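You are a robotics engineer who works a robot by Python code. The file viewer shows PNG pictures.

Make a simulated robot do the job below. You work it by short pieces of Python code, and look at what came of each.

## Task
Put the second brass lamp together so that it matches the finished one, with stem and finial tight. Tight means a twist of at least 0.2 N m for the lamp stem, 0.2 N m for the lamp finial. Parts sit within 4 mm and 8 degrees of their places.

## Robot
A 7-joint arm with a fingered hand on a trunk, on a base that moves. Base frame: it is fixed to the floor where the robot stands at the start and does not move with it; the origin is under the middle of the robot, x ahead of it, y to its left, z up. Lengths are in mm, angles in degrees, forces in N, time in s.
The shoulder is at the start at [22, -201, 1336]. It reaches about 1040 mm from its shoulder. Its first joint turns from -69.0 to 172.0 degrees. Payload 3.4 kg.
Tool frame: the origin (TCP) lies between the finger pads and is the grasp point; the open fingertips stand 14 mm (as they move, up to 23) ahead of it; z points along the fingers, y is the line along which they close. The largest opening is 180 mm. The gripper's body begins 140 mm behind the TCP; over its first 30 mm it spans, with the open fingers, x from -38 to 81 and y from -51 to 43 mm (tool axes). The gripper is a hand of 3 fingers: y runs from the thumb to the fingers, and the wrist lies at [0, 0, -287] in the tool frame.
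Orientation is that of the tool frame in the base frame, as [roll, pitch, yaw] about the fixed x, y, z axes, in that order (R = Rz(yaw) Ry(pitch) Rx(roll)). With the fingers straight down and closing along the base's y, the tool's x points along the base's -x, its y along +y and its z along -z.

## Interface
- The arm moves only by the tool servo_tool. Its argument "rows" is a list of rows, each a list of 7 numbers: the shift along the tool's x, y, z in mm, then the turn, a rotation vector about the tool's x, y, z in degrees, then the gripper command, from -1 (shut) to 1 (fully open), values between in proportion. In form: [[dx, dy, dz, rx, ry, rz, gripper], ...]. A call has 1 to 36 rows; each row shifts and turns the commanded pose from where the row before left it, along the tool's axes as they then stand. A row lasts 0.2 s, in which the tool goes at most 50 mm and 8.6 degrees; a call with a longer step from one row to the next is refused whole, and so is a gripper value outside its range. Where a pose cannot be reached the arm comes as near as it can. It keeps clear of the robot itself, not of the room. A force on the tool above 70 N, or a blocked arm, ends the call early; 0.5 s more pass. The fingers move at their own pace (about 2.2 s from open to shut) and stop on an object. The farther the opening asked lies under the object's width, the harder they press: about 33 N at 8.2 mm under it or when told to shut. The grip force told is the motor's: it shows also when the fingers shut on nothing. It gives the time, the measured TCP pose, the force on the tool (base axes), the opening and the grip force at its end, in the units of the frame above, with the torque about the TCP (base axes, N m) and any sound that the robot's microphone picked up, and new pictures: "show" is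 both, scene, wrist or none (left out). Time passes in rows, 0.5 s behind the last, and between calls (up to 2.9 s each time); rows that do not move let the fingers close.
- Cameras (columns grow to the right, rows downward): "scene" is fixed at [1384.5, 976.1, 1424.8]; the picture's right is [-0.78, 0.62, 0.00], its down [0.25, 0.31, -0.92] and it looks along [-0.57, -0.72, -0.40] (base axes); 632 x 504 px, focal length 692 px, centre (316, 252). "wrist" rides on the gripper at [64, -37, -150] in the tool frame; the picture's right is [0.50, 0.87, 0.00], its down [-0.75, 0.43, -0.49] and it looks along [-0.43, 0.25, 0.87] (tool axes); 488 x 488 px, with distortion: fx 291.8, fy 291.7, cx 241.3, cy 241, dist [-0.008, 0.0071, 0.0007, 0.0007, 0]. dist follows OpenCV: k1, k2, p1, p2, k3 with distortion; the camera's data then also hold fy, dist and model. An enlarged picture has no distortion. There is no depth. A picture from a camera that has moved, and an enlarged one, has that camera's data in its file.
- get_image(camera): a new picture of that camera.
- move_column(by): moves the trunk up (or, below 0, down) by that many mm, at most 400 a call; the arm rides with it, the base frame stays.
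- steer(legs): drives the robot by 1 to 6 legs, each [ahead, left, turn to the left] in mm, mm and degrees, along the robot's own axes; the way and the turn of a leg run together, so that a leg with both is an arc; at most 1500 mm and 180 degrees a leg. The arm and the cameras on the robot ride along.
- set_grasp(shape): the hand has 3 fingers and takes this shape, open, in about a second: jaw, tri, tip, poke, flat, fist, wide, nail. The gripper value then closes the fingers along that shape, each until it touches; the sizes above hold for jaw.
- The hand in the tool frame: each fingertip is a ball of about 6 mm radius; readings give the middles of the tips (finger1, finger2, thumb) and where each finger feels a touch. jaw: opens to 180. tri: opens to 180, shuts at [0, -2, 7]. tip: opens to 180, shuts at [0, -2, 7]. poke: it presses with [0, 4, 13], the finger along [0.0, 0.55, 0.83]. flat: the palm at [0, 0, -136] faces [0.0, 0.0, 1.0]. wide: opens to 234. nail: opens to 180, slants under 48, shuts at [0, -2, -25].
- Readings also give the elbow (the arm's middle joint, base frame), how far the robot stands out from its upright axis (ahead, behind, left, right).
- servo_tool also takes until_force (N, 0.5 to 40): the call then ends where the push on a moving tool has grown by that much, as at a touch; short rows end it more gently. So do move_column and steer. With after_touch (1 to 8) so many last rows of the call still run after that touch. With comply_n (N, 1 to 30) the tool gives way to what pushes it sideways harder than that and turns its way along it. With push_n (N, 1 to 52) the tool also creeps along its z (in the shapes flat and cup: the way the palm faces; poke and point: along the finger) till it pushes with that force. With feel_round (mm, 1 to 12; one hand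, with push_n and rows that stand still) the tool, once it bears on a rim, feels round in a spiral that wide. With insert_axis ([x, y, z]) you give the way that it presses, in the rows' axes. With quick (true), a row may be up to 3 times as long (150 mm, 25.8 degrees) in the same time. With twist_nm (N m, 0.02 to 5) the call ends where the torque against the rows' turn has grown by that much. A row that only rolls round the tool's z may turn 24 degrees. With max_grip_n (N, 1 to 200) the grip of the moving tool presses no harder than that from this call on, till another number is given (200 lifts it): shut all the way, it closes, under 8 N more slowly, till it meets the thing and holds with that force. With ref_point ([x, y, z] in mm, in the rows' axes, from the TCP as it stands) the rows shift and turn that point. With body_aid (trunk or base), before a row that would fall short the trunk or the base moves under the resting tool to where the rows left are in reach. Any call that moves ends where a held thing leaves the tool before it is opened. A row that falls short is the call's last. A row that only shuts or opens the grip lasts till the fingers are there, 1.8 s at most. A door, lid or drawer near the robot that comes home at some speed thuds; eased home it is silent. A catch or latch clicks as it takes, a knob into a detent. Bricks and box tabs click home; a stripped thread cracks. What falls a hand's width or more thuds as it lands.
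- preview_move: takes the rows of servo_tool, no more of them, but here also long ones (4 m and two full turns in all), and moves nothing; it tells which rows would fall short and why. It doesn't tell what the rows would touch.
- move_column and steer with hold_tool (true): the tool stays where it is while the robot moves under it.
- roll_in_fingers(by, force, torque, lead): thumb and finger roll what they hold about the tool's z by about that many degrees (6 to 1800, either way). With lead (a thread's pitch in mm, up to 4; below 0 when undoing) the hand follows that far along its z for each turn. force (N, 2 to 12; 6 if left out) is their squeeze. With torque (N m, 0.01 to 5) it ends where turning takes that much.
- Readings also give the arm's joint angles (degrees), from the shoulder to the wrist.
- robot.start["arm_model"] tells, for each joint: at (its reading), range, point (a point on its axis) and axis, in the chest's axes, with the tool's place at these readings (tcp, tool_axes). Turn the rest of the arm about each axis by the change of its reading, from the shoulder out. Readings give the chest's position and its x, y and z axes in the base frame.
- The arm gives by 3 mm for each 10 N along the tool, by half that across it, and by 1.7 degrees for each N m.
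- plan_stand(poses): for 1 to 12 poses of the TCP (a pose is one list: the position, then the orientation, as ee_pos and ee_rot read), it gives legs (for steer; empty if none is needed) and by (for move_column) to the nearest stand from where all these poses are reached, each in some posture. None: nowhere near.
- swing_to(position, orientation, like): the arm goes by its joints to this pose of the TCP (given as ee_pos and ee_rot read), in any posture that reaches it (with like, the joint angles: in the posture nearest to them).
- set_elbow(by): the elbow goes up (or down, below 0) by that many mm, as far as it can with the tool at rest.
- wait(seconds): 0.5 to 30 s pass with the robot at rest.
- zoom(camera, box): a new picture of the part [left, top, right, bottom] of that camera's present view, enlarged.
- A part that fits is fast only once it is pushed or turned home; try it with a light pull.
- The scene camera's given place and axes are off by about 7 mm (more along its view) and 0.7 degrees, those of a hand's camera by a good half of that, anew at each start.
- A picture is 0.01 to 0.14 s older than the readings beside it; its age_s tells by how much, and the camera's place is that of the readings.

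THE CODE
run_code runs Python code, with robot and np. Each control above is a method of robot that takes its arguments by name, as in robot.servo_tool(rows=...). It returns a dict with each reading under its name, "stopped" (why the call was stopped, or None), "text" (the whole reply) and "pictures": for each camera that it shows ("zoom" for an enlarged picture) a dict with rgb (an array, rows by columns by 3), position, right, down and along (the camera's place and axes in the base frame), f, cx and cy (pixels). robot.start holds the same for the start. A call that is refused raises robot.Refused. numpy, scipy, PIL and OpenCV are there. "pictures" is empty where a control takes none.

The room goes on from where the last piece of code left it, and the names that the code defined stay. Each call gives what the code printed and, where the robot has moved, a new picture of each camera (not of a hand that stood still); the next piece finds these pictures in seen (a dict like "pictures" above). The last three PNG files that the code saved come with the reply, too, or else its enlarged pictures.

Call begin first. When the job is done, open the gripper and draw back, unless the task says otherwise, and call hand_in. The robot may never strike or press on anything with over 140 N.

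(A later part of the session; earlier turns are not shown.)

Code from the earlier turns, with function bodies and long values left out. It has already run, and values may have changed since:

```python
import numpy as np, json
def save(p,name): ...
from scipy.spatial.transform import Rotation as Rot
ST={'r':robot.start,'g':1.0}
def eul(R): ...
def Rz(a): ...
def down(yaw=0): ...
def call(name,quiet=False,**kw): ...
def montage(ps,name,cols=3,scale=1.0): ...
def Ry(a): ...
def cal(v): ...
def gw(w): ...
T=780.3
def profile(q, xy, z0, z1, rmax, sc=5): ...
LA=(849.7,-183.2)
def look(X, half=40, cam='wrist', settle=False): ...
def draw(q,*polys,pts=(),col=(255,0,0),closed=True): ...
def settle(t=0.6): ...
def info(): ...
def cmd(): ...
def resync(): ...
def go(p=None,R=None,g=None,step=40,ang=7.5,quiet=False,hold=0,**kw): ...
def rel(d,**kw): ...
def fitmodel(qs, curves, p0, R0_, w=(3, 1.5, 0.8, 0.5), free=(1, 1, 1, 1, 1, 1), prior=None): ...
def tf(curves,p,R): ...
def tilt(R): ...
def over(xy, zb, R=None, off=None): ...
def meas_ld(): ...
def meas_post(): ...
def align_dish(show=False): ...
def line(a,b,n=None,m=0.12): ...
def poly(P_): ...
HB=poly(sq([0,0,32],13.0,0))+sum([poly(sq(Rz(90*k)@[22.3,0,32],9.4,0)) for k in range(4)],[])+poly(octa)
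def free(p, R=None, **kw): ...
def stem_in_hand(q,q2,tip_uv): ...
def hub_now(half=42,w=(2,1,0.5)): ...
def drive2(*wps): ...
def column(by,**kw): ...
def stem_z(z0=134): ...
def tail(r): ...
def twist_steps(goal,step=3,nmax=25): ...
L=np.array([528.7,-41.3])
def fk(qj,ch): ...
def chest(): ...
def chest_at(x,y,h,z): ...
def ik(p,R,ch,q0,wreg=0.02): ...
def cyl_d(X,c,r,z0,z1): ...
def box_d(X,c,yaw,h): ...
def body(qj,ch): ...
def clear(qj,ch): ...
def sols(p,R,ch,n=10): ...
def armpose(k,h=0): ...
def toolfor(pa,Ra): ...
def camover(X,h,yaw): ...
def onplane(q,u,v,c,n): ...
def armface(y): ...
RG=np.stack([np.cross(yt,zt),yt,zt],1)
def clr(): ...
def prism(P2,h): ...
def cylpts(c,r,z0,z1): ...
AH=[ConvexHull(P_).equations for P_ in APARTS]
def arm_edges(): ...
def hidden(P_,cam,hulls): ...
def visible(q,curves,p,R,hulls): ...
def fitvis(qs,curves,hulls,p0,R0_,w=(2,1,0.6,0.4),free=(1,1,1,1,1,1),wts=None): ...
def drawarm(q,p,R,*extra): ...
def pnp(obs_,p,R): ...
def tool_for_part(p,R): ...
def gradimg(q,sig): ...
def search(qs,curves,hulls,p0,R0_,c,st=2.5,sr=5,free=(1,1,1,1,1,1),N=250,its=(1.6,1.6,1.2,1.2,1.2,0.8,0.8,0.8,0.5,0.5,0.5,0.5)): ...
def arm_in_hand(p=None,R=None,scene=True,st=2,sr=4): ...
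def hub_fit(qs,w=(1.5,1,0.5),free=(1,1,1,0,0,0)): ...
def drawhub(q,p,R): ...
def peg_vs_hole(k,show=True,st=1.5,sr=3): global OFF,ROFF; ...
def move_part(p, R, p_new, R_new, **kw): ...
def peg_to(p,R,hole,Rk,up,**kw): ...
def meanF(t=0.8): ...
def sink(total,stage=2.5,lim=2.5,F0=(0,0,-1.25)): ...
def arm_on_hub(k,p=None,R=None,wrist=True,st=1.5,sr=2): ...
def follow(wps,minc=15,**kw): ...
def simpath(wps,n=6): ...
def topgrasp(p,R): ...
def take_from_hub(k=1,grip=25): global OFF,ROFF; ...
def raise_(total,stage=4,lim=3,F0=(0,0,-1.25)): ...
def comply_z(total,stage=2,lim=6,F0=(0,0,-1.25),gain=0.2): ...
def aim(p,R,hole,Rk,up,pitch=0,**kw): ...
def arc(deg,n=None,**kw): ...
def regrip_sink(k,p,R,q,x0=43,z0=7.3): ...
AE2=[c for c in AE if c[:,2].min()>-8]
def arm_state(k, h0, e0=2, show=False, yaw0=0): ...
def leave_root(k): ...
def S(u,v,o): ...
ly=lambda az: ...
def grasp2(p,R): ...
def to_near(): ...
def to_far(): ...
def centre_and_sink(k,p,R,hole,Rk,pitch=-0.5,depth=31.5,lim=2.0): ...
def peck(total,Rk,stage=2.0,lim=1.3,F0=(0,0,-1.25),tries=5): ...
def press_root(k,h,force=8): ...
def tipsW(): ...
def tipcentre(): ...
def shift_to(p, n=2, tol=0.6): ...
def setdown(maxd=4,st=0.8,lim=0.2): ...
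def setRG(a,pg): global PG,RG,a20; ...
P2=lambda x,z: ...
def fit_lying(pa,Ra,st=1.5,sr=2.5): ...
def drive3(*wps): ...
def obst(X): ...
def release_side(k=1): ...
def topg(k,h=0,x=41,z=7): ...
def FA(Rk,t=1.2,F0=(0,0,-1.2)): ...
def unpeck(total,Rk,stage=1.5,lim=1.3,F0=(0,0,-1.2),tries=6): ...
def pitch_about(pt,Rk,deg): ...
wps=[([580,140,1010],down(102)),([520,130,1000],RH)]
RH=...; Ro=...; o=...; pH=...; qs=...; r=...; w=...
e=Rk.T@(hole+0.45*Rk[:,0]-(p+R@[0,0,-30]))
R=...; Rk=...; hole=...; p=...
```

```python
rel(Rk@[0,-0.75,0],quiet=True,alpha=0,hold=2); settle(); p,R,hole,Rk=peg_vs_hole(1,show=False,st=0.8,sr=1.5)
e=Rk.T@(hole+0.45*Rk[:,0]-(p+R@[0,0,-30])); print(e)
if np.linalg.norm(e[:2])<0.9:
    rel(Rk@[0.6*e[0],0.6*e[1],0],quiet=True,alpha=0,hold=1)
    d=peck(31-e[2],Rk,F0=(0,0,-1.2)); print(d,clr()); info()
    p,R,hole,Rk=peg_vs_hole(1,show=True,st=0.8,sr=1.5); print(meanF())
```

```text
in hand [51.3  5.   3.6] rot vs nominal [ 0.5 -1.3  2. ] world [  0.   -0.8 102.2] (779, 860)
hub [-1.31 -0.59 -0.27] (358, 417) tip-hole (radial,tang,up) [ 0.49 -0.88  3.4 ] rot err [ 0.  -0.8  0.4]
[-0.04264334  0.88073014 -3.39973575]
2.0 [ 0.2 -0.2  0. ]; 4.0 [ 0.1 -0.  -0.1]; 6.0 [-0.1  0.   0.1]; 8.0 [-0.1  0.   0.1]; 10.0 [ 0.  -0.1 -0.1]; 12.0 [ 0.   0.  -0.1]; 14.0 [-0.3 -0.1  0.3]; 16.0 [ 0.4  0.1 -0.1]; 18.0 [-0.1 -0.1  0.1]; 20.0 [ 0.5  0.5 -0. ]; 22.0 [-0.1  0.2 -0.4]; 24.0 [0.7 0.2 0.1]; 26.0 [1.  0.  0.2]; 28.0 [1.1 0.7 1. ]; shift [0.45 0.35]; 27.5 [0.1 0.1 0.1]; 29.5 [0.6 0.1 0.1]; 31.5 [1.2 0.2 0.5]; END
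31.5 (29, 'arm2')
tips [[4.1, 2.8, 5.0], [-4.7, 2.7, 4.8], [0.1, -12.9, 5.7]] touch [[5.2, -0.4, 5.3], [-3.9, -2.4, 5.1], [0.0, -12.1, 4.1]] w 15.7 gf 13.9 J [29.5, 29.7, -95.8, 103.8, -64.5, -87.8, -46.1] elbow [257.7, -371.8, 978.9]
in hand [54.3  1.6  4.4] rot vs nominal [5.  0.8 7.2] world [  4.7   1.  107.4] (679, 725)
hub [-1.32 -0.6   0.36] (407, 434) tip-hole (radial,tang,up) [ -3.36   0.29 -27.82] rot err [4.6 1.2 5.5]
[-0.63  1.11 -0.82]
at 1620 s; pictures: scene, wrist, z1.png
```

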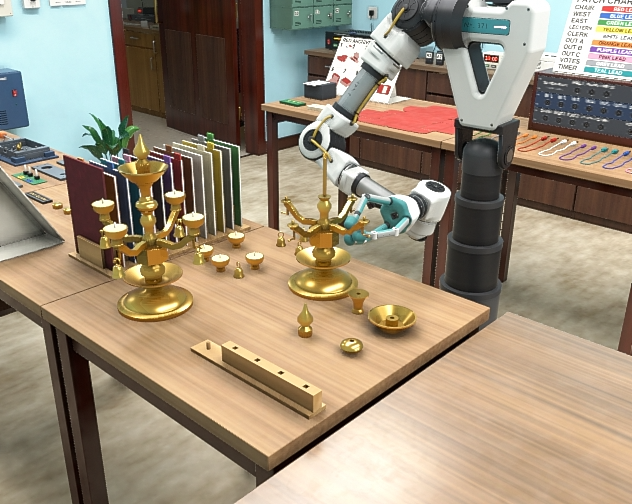

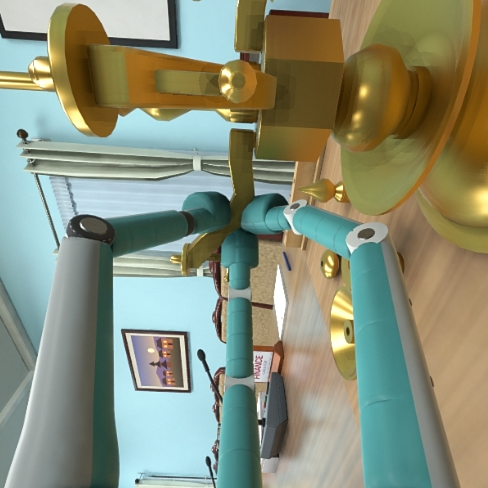

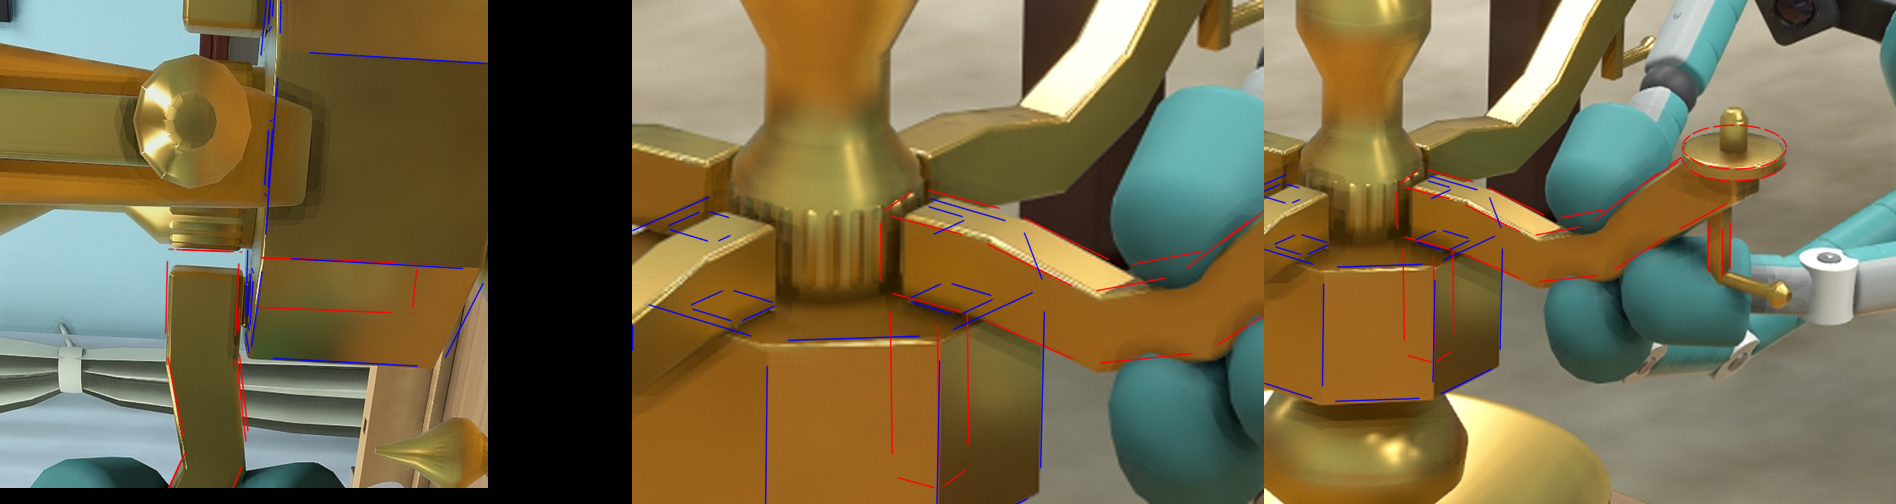

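```python
ROFF=RG.T@Rot.from_rotvec(np.radians([1,-1.3,2.1])).as_matrix(); OFF=-ROFF@np.array([51,5.3,3.7])
rel(Rk@[0.45,0.1,0],quiet=True,alpha=0,hold=1)
for i in range(4):
    r=rel([0,0,-0.9],alpha=0,quiet=True,hold=4); F=Rk.T@(np.array(r['mean force'])-[0,0,-1.2]); print(F.round(1))
    if F[2]>2.5: break
a=look(hole+[0,0,3],25); b=look(hole+[0,0,3],25,'scene'); montage([a,b],'z1.png',cols=2)
```

```text
[1.1 0.  0.6]
[-0.   0.2  0.2]
[0.3 0.5 3.1]
at 1624 s; pictures: scene, wrist, z1.png
```

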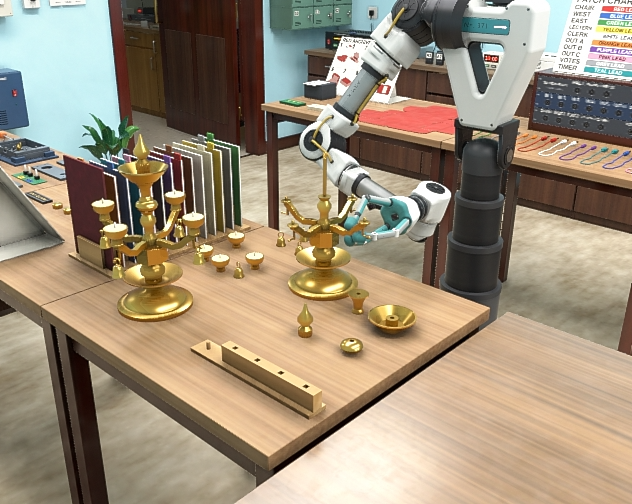

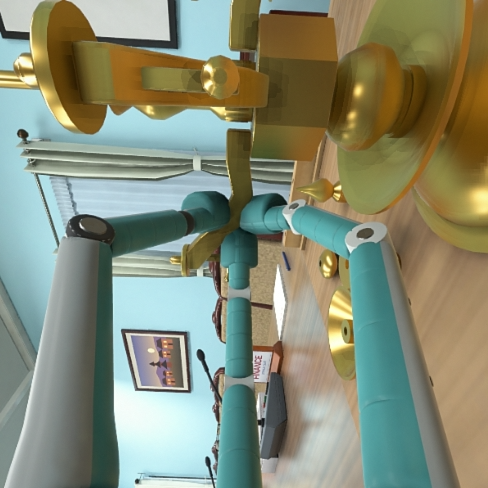

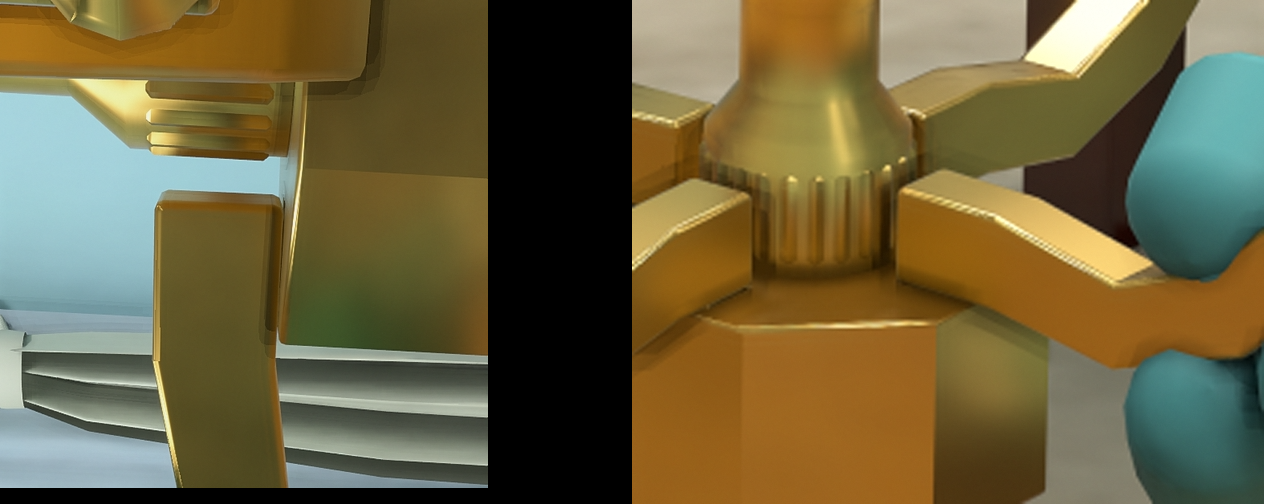

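```python
r=release_side(); print(clr())
ARMS_IN=[0,1,2,3]
if not r['stopped']:
    Rs=cmd()[1]
    ok=follow([([430,50,940],Rs),([440,100,1020],Rs),([510,150,1030],down(102))])
def arms_report():
    qs2=look([*L,T+125],42,'scene'); ph,Rh,n=hub_fit([qs2]); print('hub by scene',(ph-[*L,T+99]).round(2),eul(Rh).round(1),n); out=[]
    for k in range(4):
        hp=ph+Rh@Rz(90*k)@[22.3,0,32]; Rk=Rh@Rz(90*k); q=look(hp+Rk@[35,0,15],48,'scene')
        p,R,n=fitvis([q],AE2,AH,hp+[0,0,0.3],Rk@Ry(0.7),w=(2,1.5,1,0.6,0.4),free=(0,0,1,0,1,1)); print(k,(p-hp).round(2),np.degrees(Rot.from_matrix(Rk.T@R).as_rotvec()).round(1),n); out.append(drawarm(q,p,R))
    return out
montage(arms_report(),'z1.png',cols=2,scale=0.8)
```

```text
[-4.7  0.   2. ]
[0.17, -0.04, 1.8]
14 [-0.36, -0.24, 1.07] [[5.3, -2.3, 5.4], [-4.7, -1.6, 6.2], [-0.4, -11.6, 4.7]] [[6.5, 3.5, 5.3], [-5.7, 3.2, 6.3], [-1.0, -14.0, 6.3]]
18 [-0.33, 0.54, -1.32] [[6.4, -1.5, 4.3], [-5.5, -1.3, 6.6], [-0.5, -11.8, 4.8]] [[6.9, 4.0, 5.2], [-8.4, 3.8, 6.4], [0.0, -15.6, 5.4]]
23 [-0.78, 1.69, -1.74] [[11.1, 1.0, 4.9], [-8.9, 1.4, 6.2], [0.5, -10.3, 5.5]] [[11.0, 6.4, 4.8], [-10.6, 5.9, 6.5], [0.0, -15.6, 5.4]]
t 1631.2 pos [492.5, 21.6, 917.8] rot [-89.4, 27.5, -79.6] F [0.3, -0.1, -0.4] T [0.01, 0.0, 0.01] w 18.3 gf 0.1   
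t 1633.4 pos [467.5, 38.1, 917.2] rot [-89.5, 27.5, -79.6] F [0.1, -1.0, 0.3] T [-0.01, 0.02, -0.02] w 23.3 gf 0.0   
(67, 'arm2')
sim end [  73.    7.  -66.   97.   73. -112.  -99.] ik err 90.4 worst (71, 'arm2')
NOT RUN
hub by scene [6.02 7.54 4.48] [ 0.   0.  11.8] (251, 338)
0 [ 0.    0.   -0.34] [0.  0.9 1.3] (403, 404)
1 [0.   0.   0.12] [0.  1.2 2. ] (369, 369)
2 [0.  0.  0.4] [0.  1.5 2. ] (402, 402)
3 [ 0.    0.   -0.13] [0.  0.7 2.5] (403, 403)
at 1633 s; pictures: scene, wrist, z1.png
```

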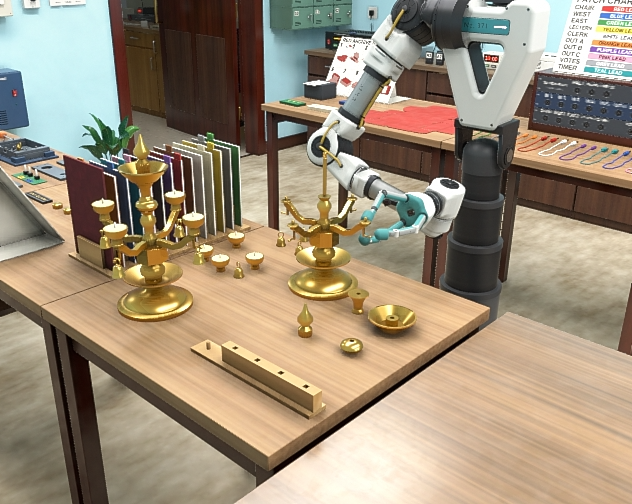

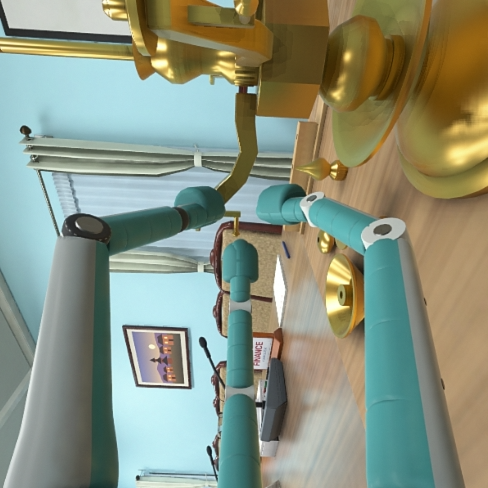

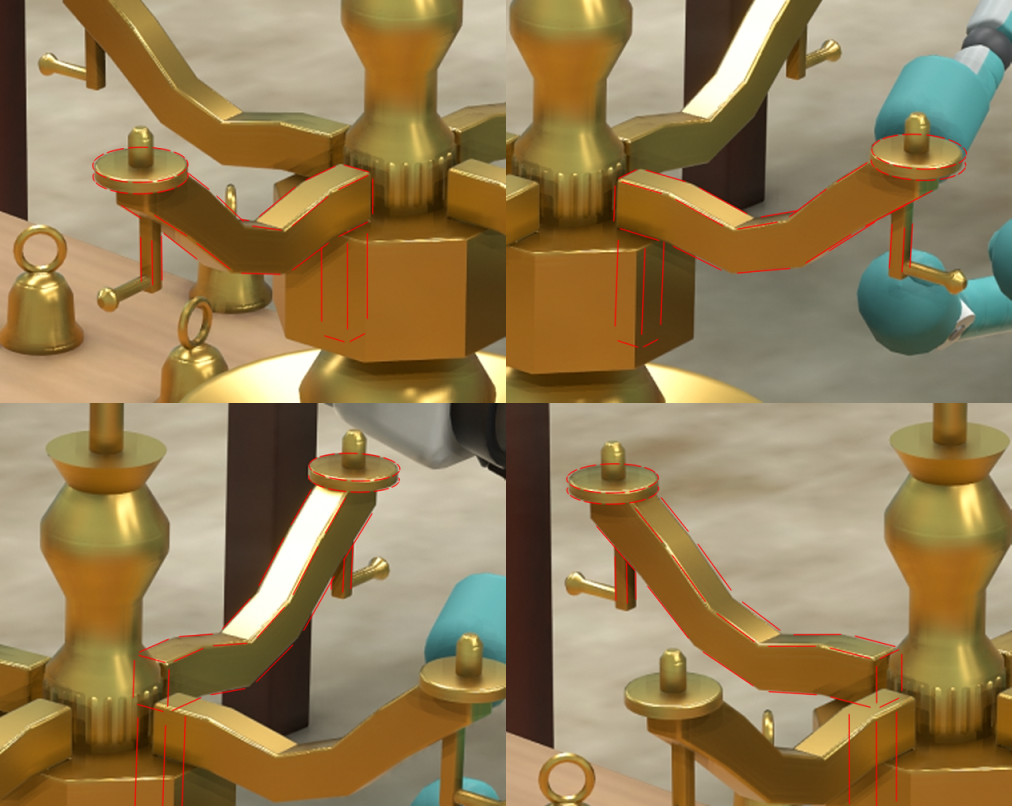

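```python
r=call('set_elbow',by=50); settle(); resync(); info(); print(clr())
Rs=cmd()[1]
ok=follow([([440,55,945],Rs),([460,100,1010],Rs),([510,150,1030],down(102))])
```

```text
t 1634.7 pos [467.5, 38.4, 917.7] rot [-89.3, 27.5, -79.5] F [-0.3, 0.0, 0.5] T [0.01, 0.02, -0.01] w 23.4 gf 0.1   
tips [[16.2, 9.0, 7.2], [-15.0, 8.8, 7.0], [-0.1, -18.6, 6.5]] touch None w 23.4 gf 0.2 J [44.3, 23.7, -119.1, 106.3, -53.9, -106.8, -39.5] elbow [325.3, -322.5, 1015.7]
(67, 'arm2')
sim end [  74.    7.  -67.   97.   75. -112.  -98.] ik err 0.1 worst (69, 'arm2')
t 1642.4 pos [510.4, 149.7, 1027.4] rot [179.9, 0.1, -78.0] F [-0.7, 0.1, 0.3] T [0.0, 0.0, 0.01] w 23.4 gf 0.2   
[77.1, 7.8, -70.1, 97.5, 77.9, -109.1, -96.5] (120, 'lamp')
at 1642 s; pictures: scene, wrist
```

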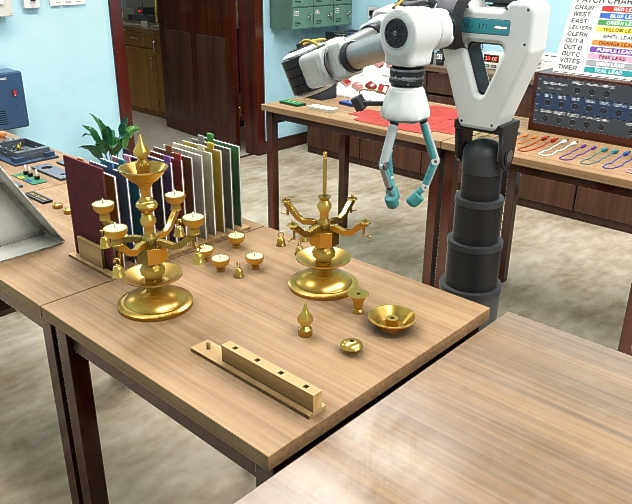

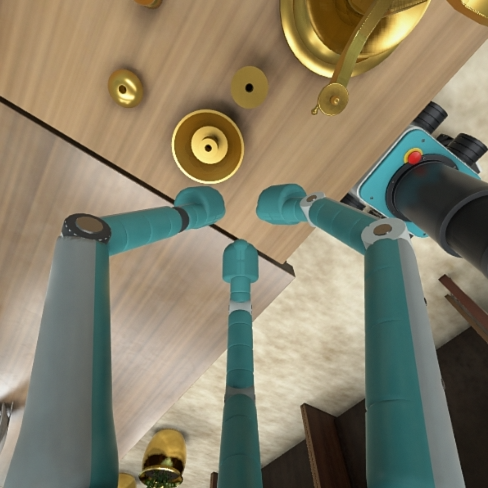

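```python
a=look([*LA,T+175],125,'scene'); b=look([*L,T+175],125,'scene')
montage([a,b],'z1.png',cols=2,scale=1.4)
c=look([600,-250,T+20],95,'scene'); d=look([445,-240,T+20],60,'scene')
montage([c,d],'z2.png',cols=2,scale=1.3)
```

```text
at 1642 s; pictures: z1.png, z2.png
```

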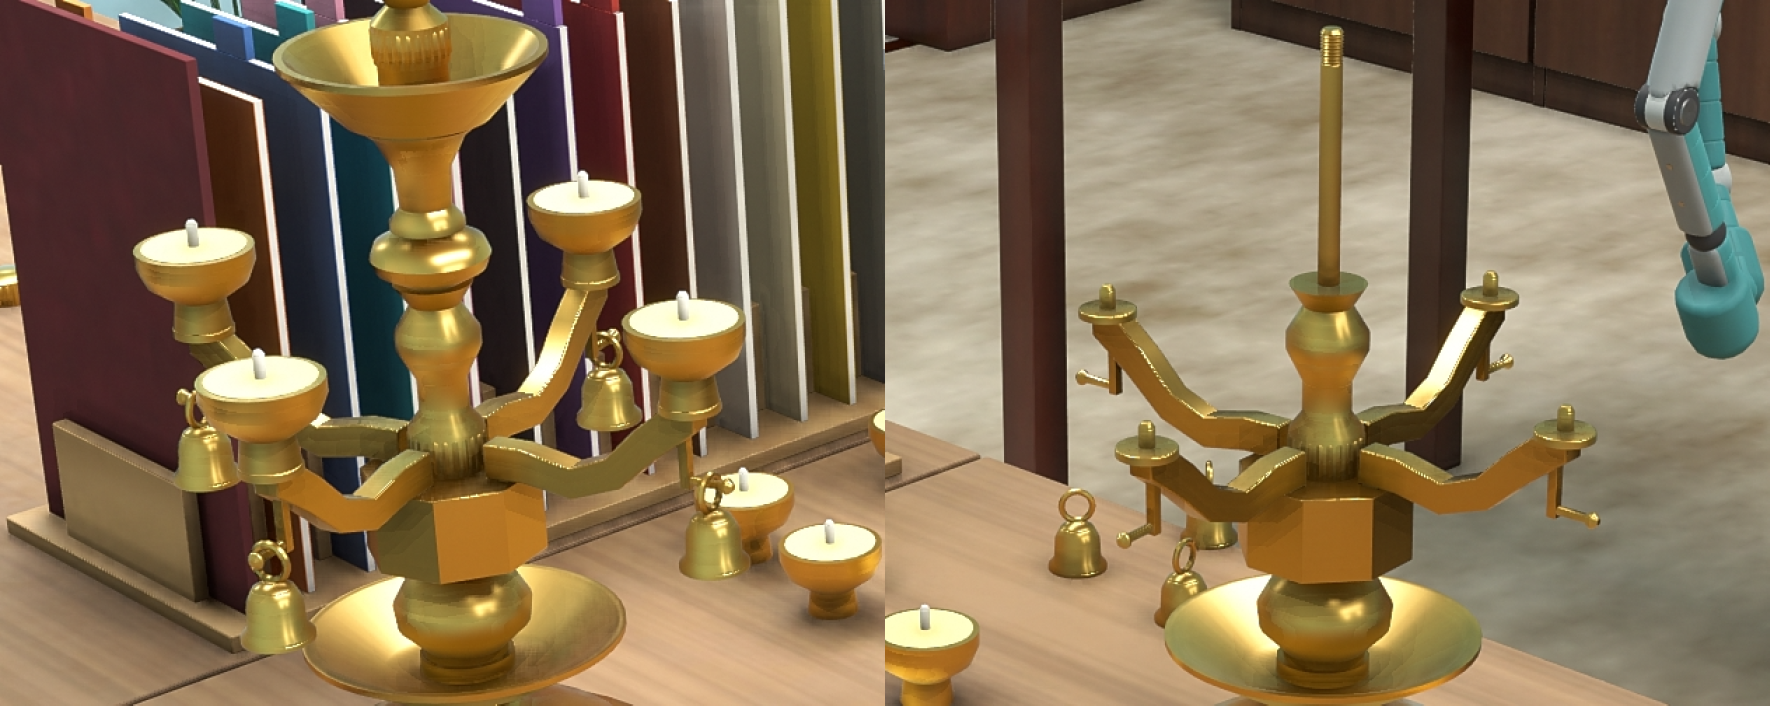

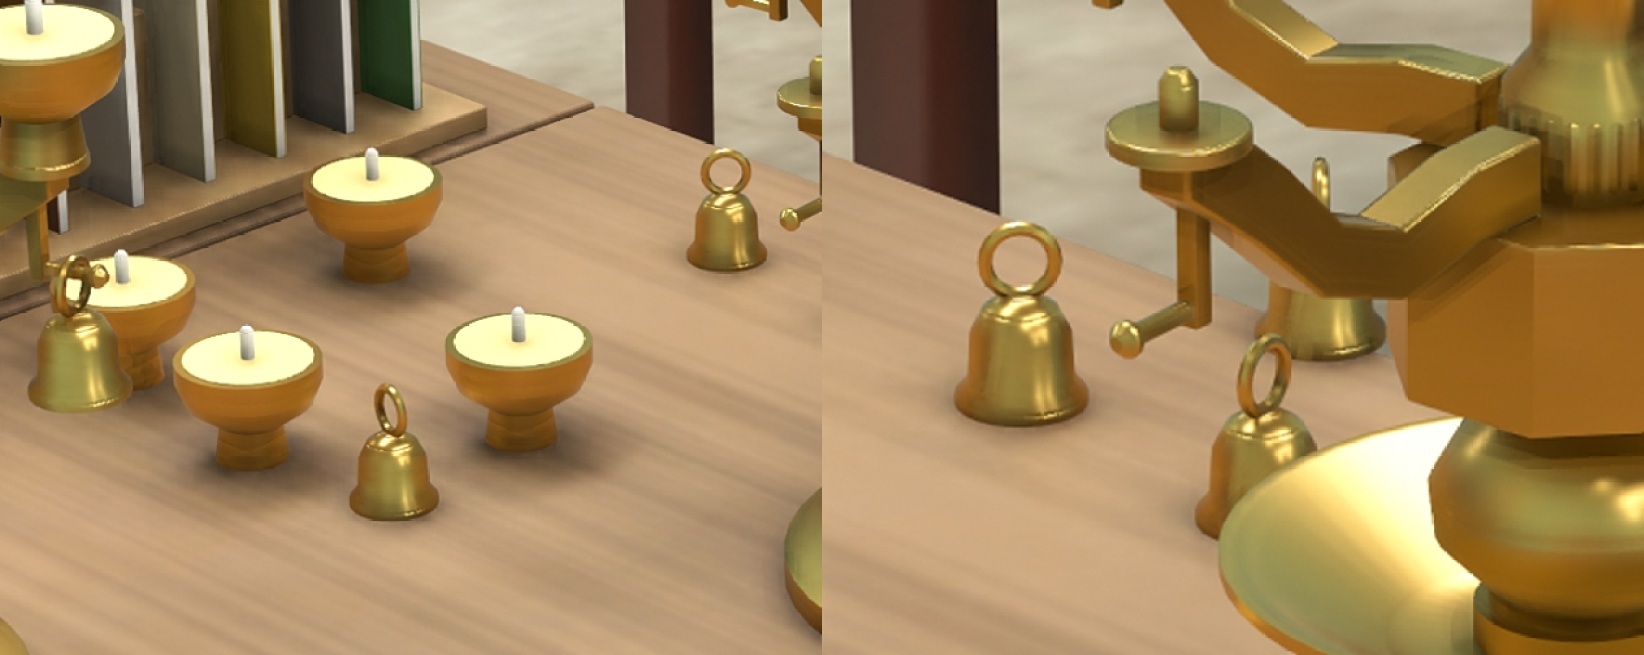

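```python
qb=look([470,-272,T+16],22,'scene')
im=profile(qb,[470,-272],T-8,T+38,18,sc=14)
# finished lamp's arms
qs=look([*LA,T+125],42,'scene')
best=None
for y0 in range(0,90,6):
    try:
        p,R,n=fitmodel(qs,HB,[*LA,T+99],Rz(y0),w=(2,1,0.5),free=(1,1,0,0,0,1))
        if best is None or n[0]>best[2][0]: best=(p,R,n)
    except Exception as e: pass
print(best[0],eul(best[1]),best[2])
save({'rgb':im},'z1.png')
yA=eul(best[1])[2]; outs=[]
for k in range(4):
    Rk=Rz(yA+90*k); hp=np.array([*best[0][:2],T+131])+Rk@[22.3,0,0]
    q=look(hp+Rk@[80,0,10],36,'scene'); outs.append(draw(drawarm(q,hp,Rk),pts=[hp+Rk@[90.1,0,9.7],hp+Rk@[76,0,9.7]]))
montage(outs,'z2.png',cols=2)
```

```text
[ 849.70988969 -185.15034197  879.3       ] [ 0.          0.         28.70573587] (125, 189)
at 1642 s; pictures: z1.png, z2.png
```

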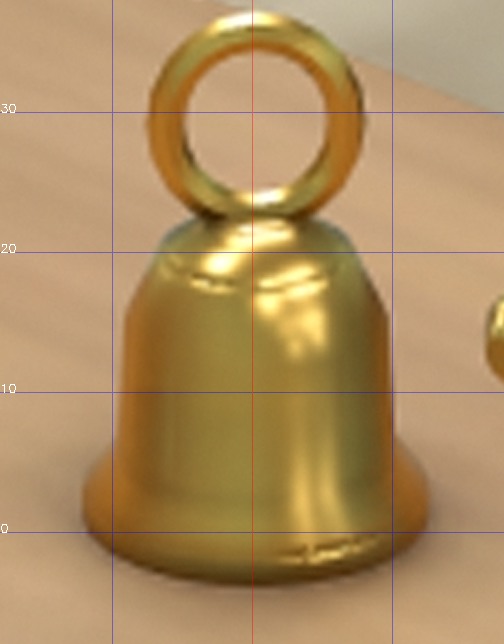

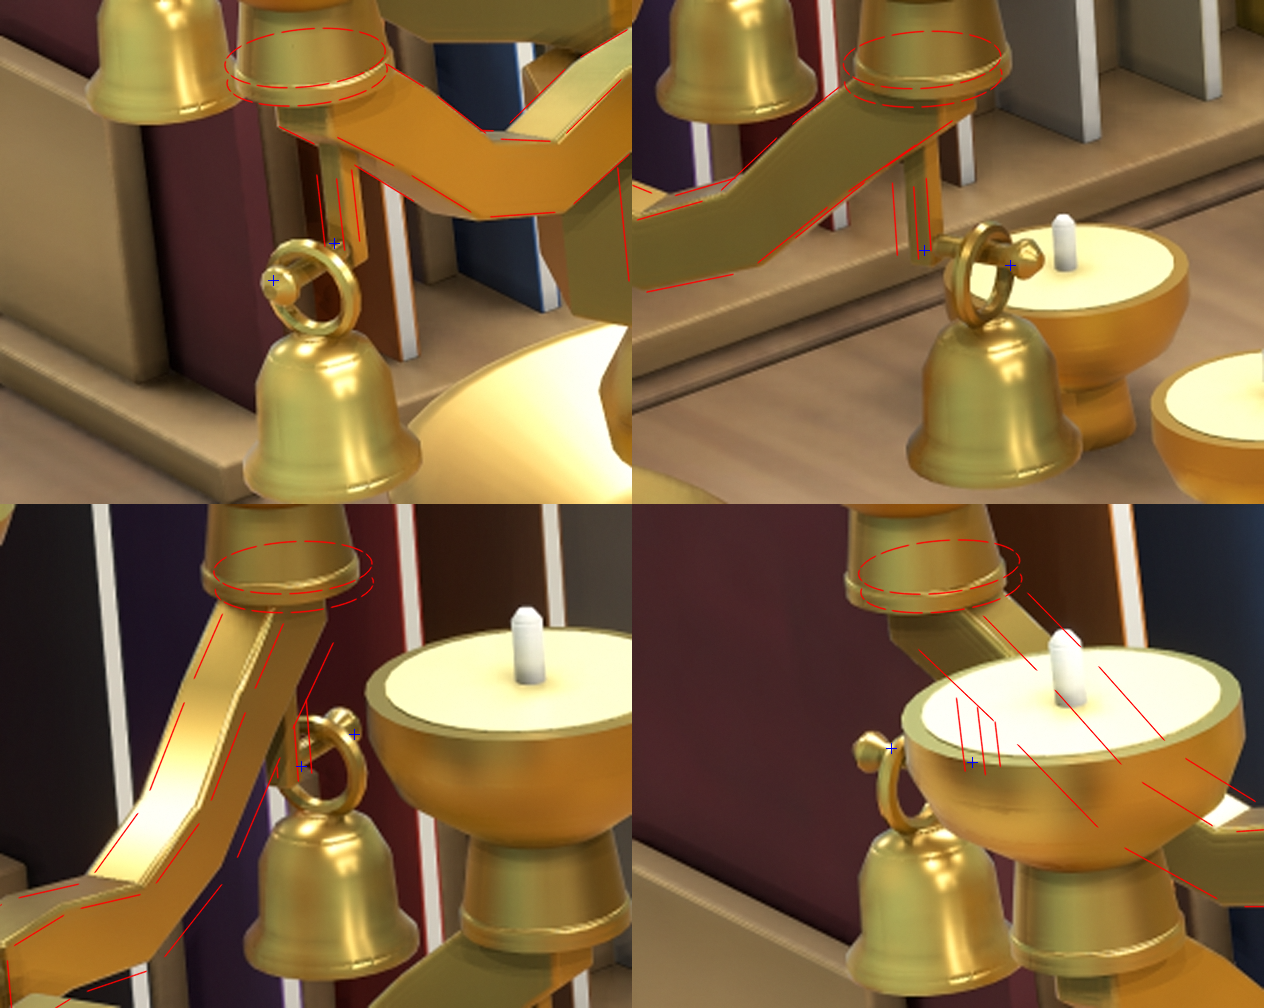

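```python
go(g=gw(60),quiet=True,max_grip_n=200)
r=call('set_elbow',by=50,quiet=True); settle(); resync()
wps=[([410,70,1020],down(70)),([385,-80,1020],down(30)),([440,-230,1000],down(-10)),([465,-250,T+110],down(-36))]
ok=follow(wps)
```

```text
sim end [ 80.  72. -98. 133.  74. -79.  20.] ik err 15.3 worst (105, 'lamp')
NOT RUN
at 1645 s; pictures: scene, wrist
```

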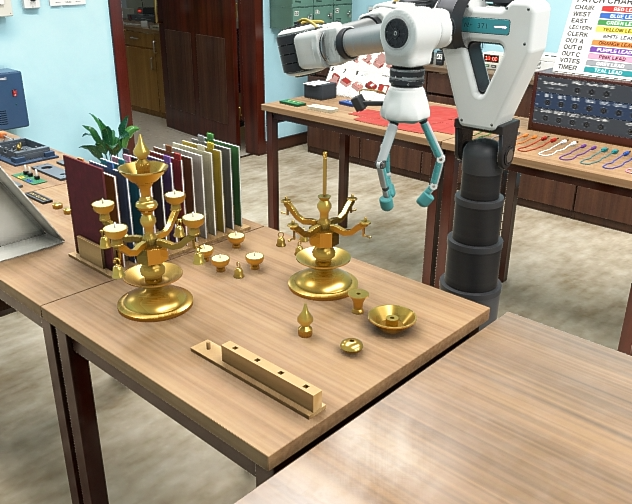

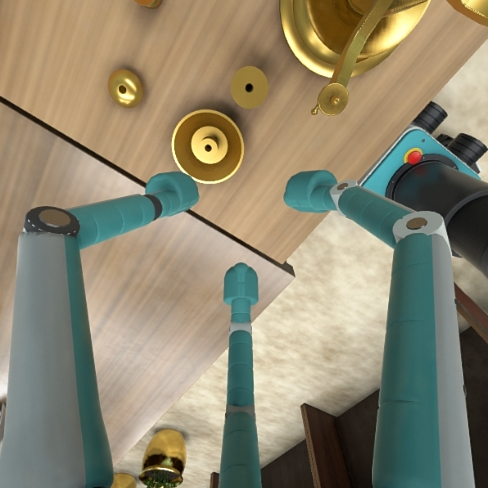

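```python
ok=drive3((-65,-58,10))
wps=[([420,70,1020],down(70)),([400,-80,1020],down(30)),([440,-230,1000],down(-10)),([465,-250,T+110],down(-36))]
w=simpath(wps+[([408,-262,T+100],down(50)),([408,-262,T+17],down(50))])
if ok: ok=follow(wps)
```

```text
[-65.1, -58.6, 10.1] [511.5, 148.7, 1029.1] [179.9, 0.1, -78.0] [85.6, 6.1, -78.8, 81.4, 82.9, -99.6, -107.5] [378.2, -190.7, 1261.4] None (146, 'lamp')
sim end [ 56.  66. -85. 124.  62. -75. -69.] ik err 0.0 worst (81, 'books')
sim end [ 62.  63. -74. 121.  74. -87.  12.] ik err 0.0 worst (103, 'lamp')
t 1659.5 pos [464.5, -249.9, 889.2] rot [179.7, -0.1, 143.9] F [0.7, 0.1, -0.2] T [-0.02, 0.0, -0.02] w 59.3 gf 0.1   
[67.4, 62.8, -80.4, 121.3, 74.6, -85.7, 14.6] (112, 'arm3')
at 1659 s; pictures: scene, wrist
```

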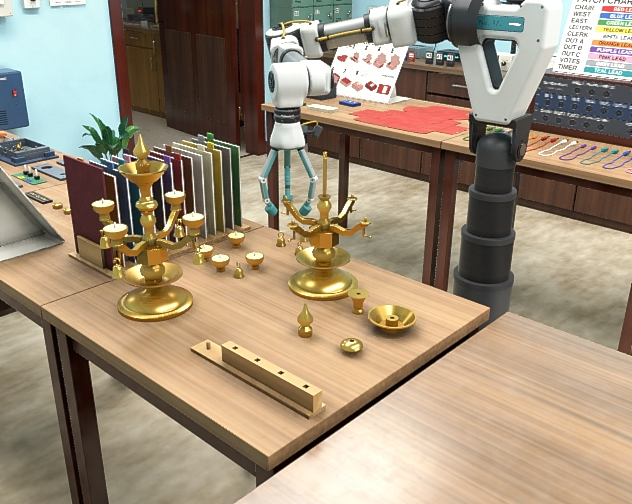

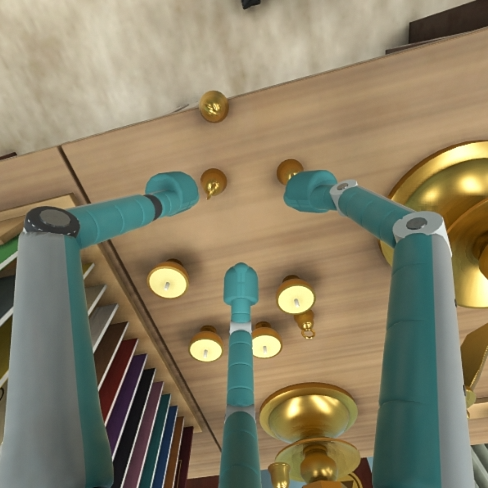

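```python
_vis0=visible if '_vis0' not in globals() else _vis0
def visible(q,curves,p,R,hulls):
    return curves(q,p,R) if callable(curves) else _vis0(q,curves,p,R,hulls)
def rev_sil(prof,cam,step=0.7):
    # silhouette pieces of a surface of revolution, cam = camera place in the part frame
    out=[]
    for (r0,z0),(r1,z1) in zip(prof[:-1],prof[1:]):
        Ls=np.hypot(r1-r0,z1-z0); n=np.array([z1-z0,-(r1-r0)])/Ls
        if Ls<1.5 or abs(n[0])<1e-3: continue
        d=np.hypot(*cam[:2]); a=np.arctan2(cam[1],cam[0]); c=(n[0]*r0+n[1]*(z0-cam[2]))/(n[0]*d)
        if abs(c)>=0.98: continue
        t=np.linspace(0.1,0.9,max(3,int(Ls/step)))
        for s in(-1,1):
            ph=a+s*np.arccos(c); rr=r0+t*(r1-r0); out.append(np.stack([rr*np.cos(ph),rr*np.sin(ph),z0+t*(z1-z0)],1))
    return out
def arc_pts(r,z,a0,a1,step=0.7):
    a=np.linspace(a0,a1,max(4,int(abs(a1-a0)*r/step))); return np.stack([r*np.cos(a),r*np.sin(a),np.full_like(a,z)],1)
BP=dict(zr=28.0,Rr=6.45,rt=1.25,Rm=12.35,zm=0.8)
def ring_sil(cam):
    t=np.radians(np.linspace(-50,230,50)); c=np.stack([0*t,BP['Rr']*np.cos(t),BP['zr']+BP['Rr']*np.sin(t)],1); Tn=np.stack([0*t,-np.sin(t),np.cos(t)],1)
    v=cam-c; v/=np.linalg.norm(v,axis=1)[:,None]; n=np.cross(Tn,v); n/=np.linalg.norm(n,axis=1)[:,None]
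    return [c+BP['rt']*n,c-BP['rt']*n]
def BELL(q,p,R,mouth=True):
    cam=R.T@(np.array(q['position'])-p); a=np.arctan2(cam[1],cam[0]); el=np.arctan2(cam[2]-10,np.hypot(*cam[:2]))
    out=ring_sil(cam)+rev_sil([(9.8,6),(9.3,15)],cam)
    h=np.radians(100 if el<0.8 else 125)
    if mouth: out.append(arc_pts(BP['Rm'],BP['zm'],a-h,a+h))
    return out
def drawf(q,fun,p,R,*extra,**kw): return draw(q,*tf(fun(q,p,R),p,R),*extra,closed=False,**kw)
BE={'A':(470,-272),'B':(470,-203),'C':(408,-262)}
ims=[]
for k,xy in BE.items():
    qw=look([*xy,T+16],26); qs=look([*xy,T+16],24,'scene'); ims+= [qw,qs]
montage([draw(x,pts=[[*xy,T+28],[*xy,T]]) for x,xy in zip(ims,[v for v in BE.values() for _ in range(2)])],'z1.png',cols=2,scale=0.8)
```

```text
at 1659 s; pictures: z1.png
```

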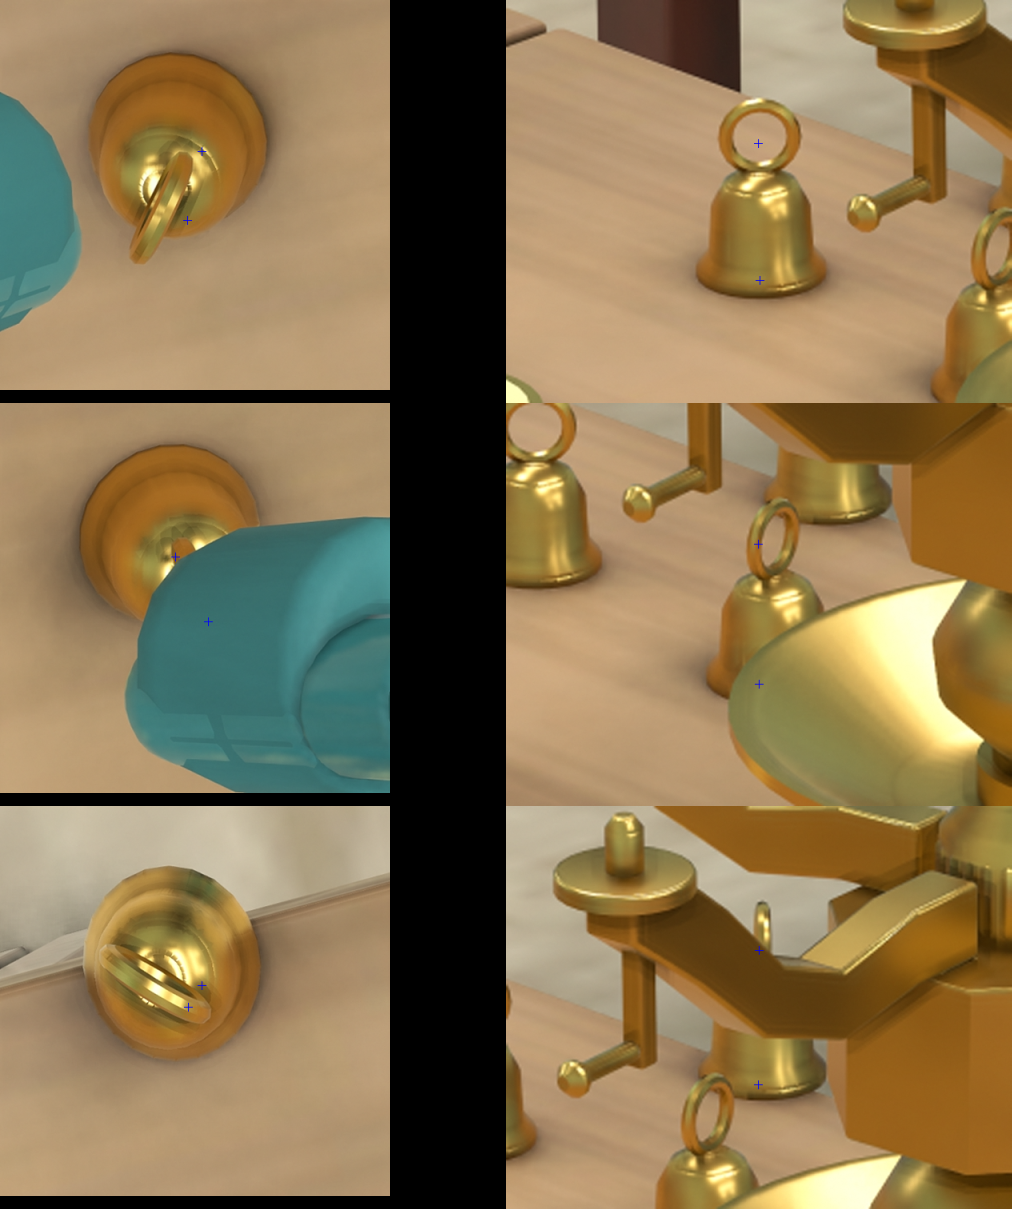

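```python
def fit_bell(qs,p,R,free=(1,1,0,0,0,1),st=2,sr=8,fun=BELL,w=(1,0.6,0.4)):
    if st: p,R=search(qs,fun,None,np.array(p,float),R,np.array([0,0,20.]),st,sr,free=free,its=(1.2,1.2,0.8,0.8,0.6,0.6,0.4,0.4,0.4))
    p,R,n=fitvis(qs,fun,None,p,R,w=w,free=free); return p,R,n
BELLS={}; outs=[]
for i,(k,xy,yaw) in enumerate([('A',(467.3,-275.5),56),('B',(466.5,-204.5),-4),('C',(404,-265.5),145)]):
    qs=ims[2*i:2*i+2]; p,R,n=fit_bell(qs,[*xy,T],Rz(yaw),st=1.2,sr=5); BELLS[k]=(p,R); print(k,p.round(1),eul(R).round(1),n)
    outs+=[drawf(x,BELL,p,R) for x in qs]
montage(outs,'z1.png',cols=2,scale=0.9)
```

```text
A [ 467.7 -274.9  780.3] [ 0.   0.  60.6] (370, 379)
B [ 466.2 -204.1  780.3] [ 0.   0.  -4.9] (192, 201)
C [ 404.9 -265.7  780.3] [  0.    0.  144.2] (325, 327)
at 1659 s; pictures: z1.png
```

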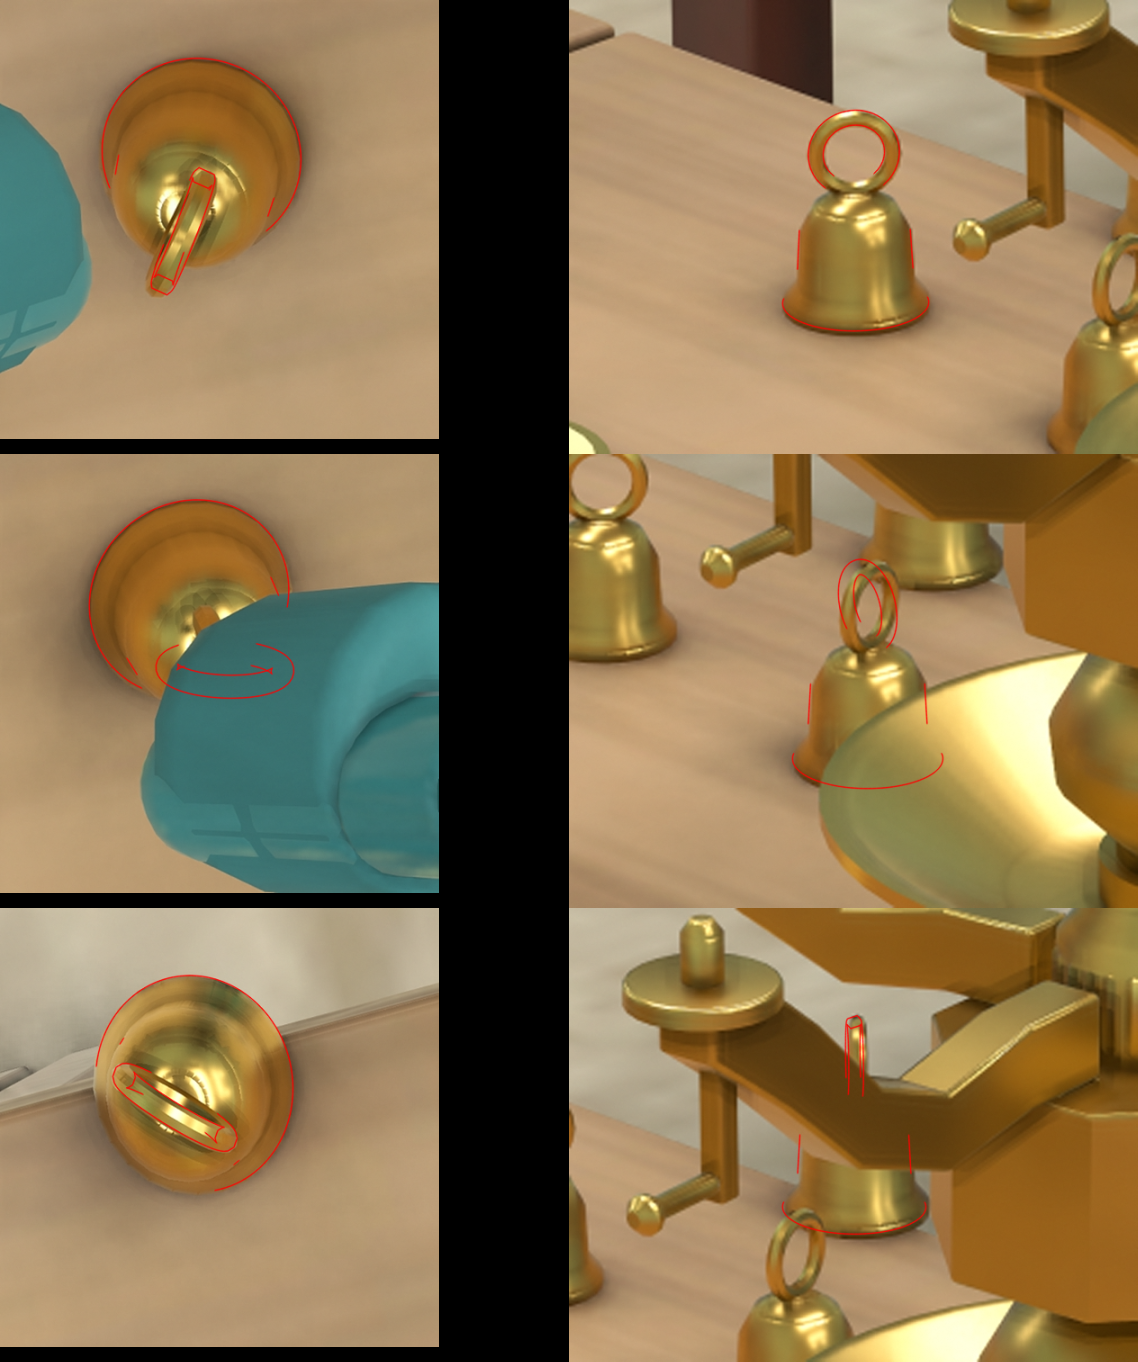

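```python
BP.update(zr=27.8,zm=0.4)
def centre_on_bell(p,R,zt,psi,w=36,tol=0.5,scene=True):
    free([p[0],p[1],zt],down(psi),g=gw(w),step=8,until_force=4,max_grip_n=200)
    for i in range(3):
        qs=[look(p+[0,0,16],24)]+([look(p+[0,0,16],24,'scene')] if scene and i==0 else [])
        p,R,n=fit_bell(qs[:1],p,R,st=1.0,sr=4); pt,Rt=qs[0]['tool']; tc,_=tipcentre(); e=p-(pt+Rt@[0,0,0]); print('bell',p.round(1),round(eul(R)[2],1),n,'off',e[:2].round(2))
        if np.linalg.norm(e[:2])<tol: break
        rel([e[0]*0.9,e[1]*0.9,0],alpha=0,quiet=True,hold=1); settle()
    return p,R,qs[0]
p,R=BELLS['A']
p,R,q=centre_on_bell(p,R,T+62,eul(R)[2]-90); info()
montage([drawf(q,BELL,p,R)],'z1.png',cols=1)
```

```text
t 1663.0 pos [468.8, -274.8, 842.6] rot [179.9, 0.1, 150.6] F [-0.8, 0.2, 0.6] T [0.0, 0.02, -0.01] w 37.3 gf 0.0   
bell [ 468.6 -274.1  780.3] 56.6 (192, 193) off [-0.39  0.46]
bell [ 468.7 -274.7  780.3] 56.7 (192, 192) off [ 0.12 -0.4 ]
tips [[21.2, 12.2, 6.9], [-21.1, 12.1, 7.0], [0.2, -25.5, 6.6]] touch None w 37.3 gf 0.1 J [63.1, 63.9, -82.5, 117.8, 70.6, -80.3, 4.5] elbow [230.2, -541.9, 1205.1]
at 1664 s; pictures: scene, wrist, z1.png
```

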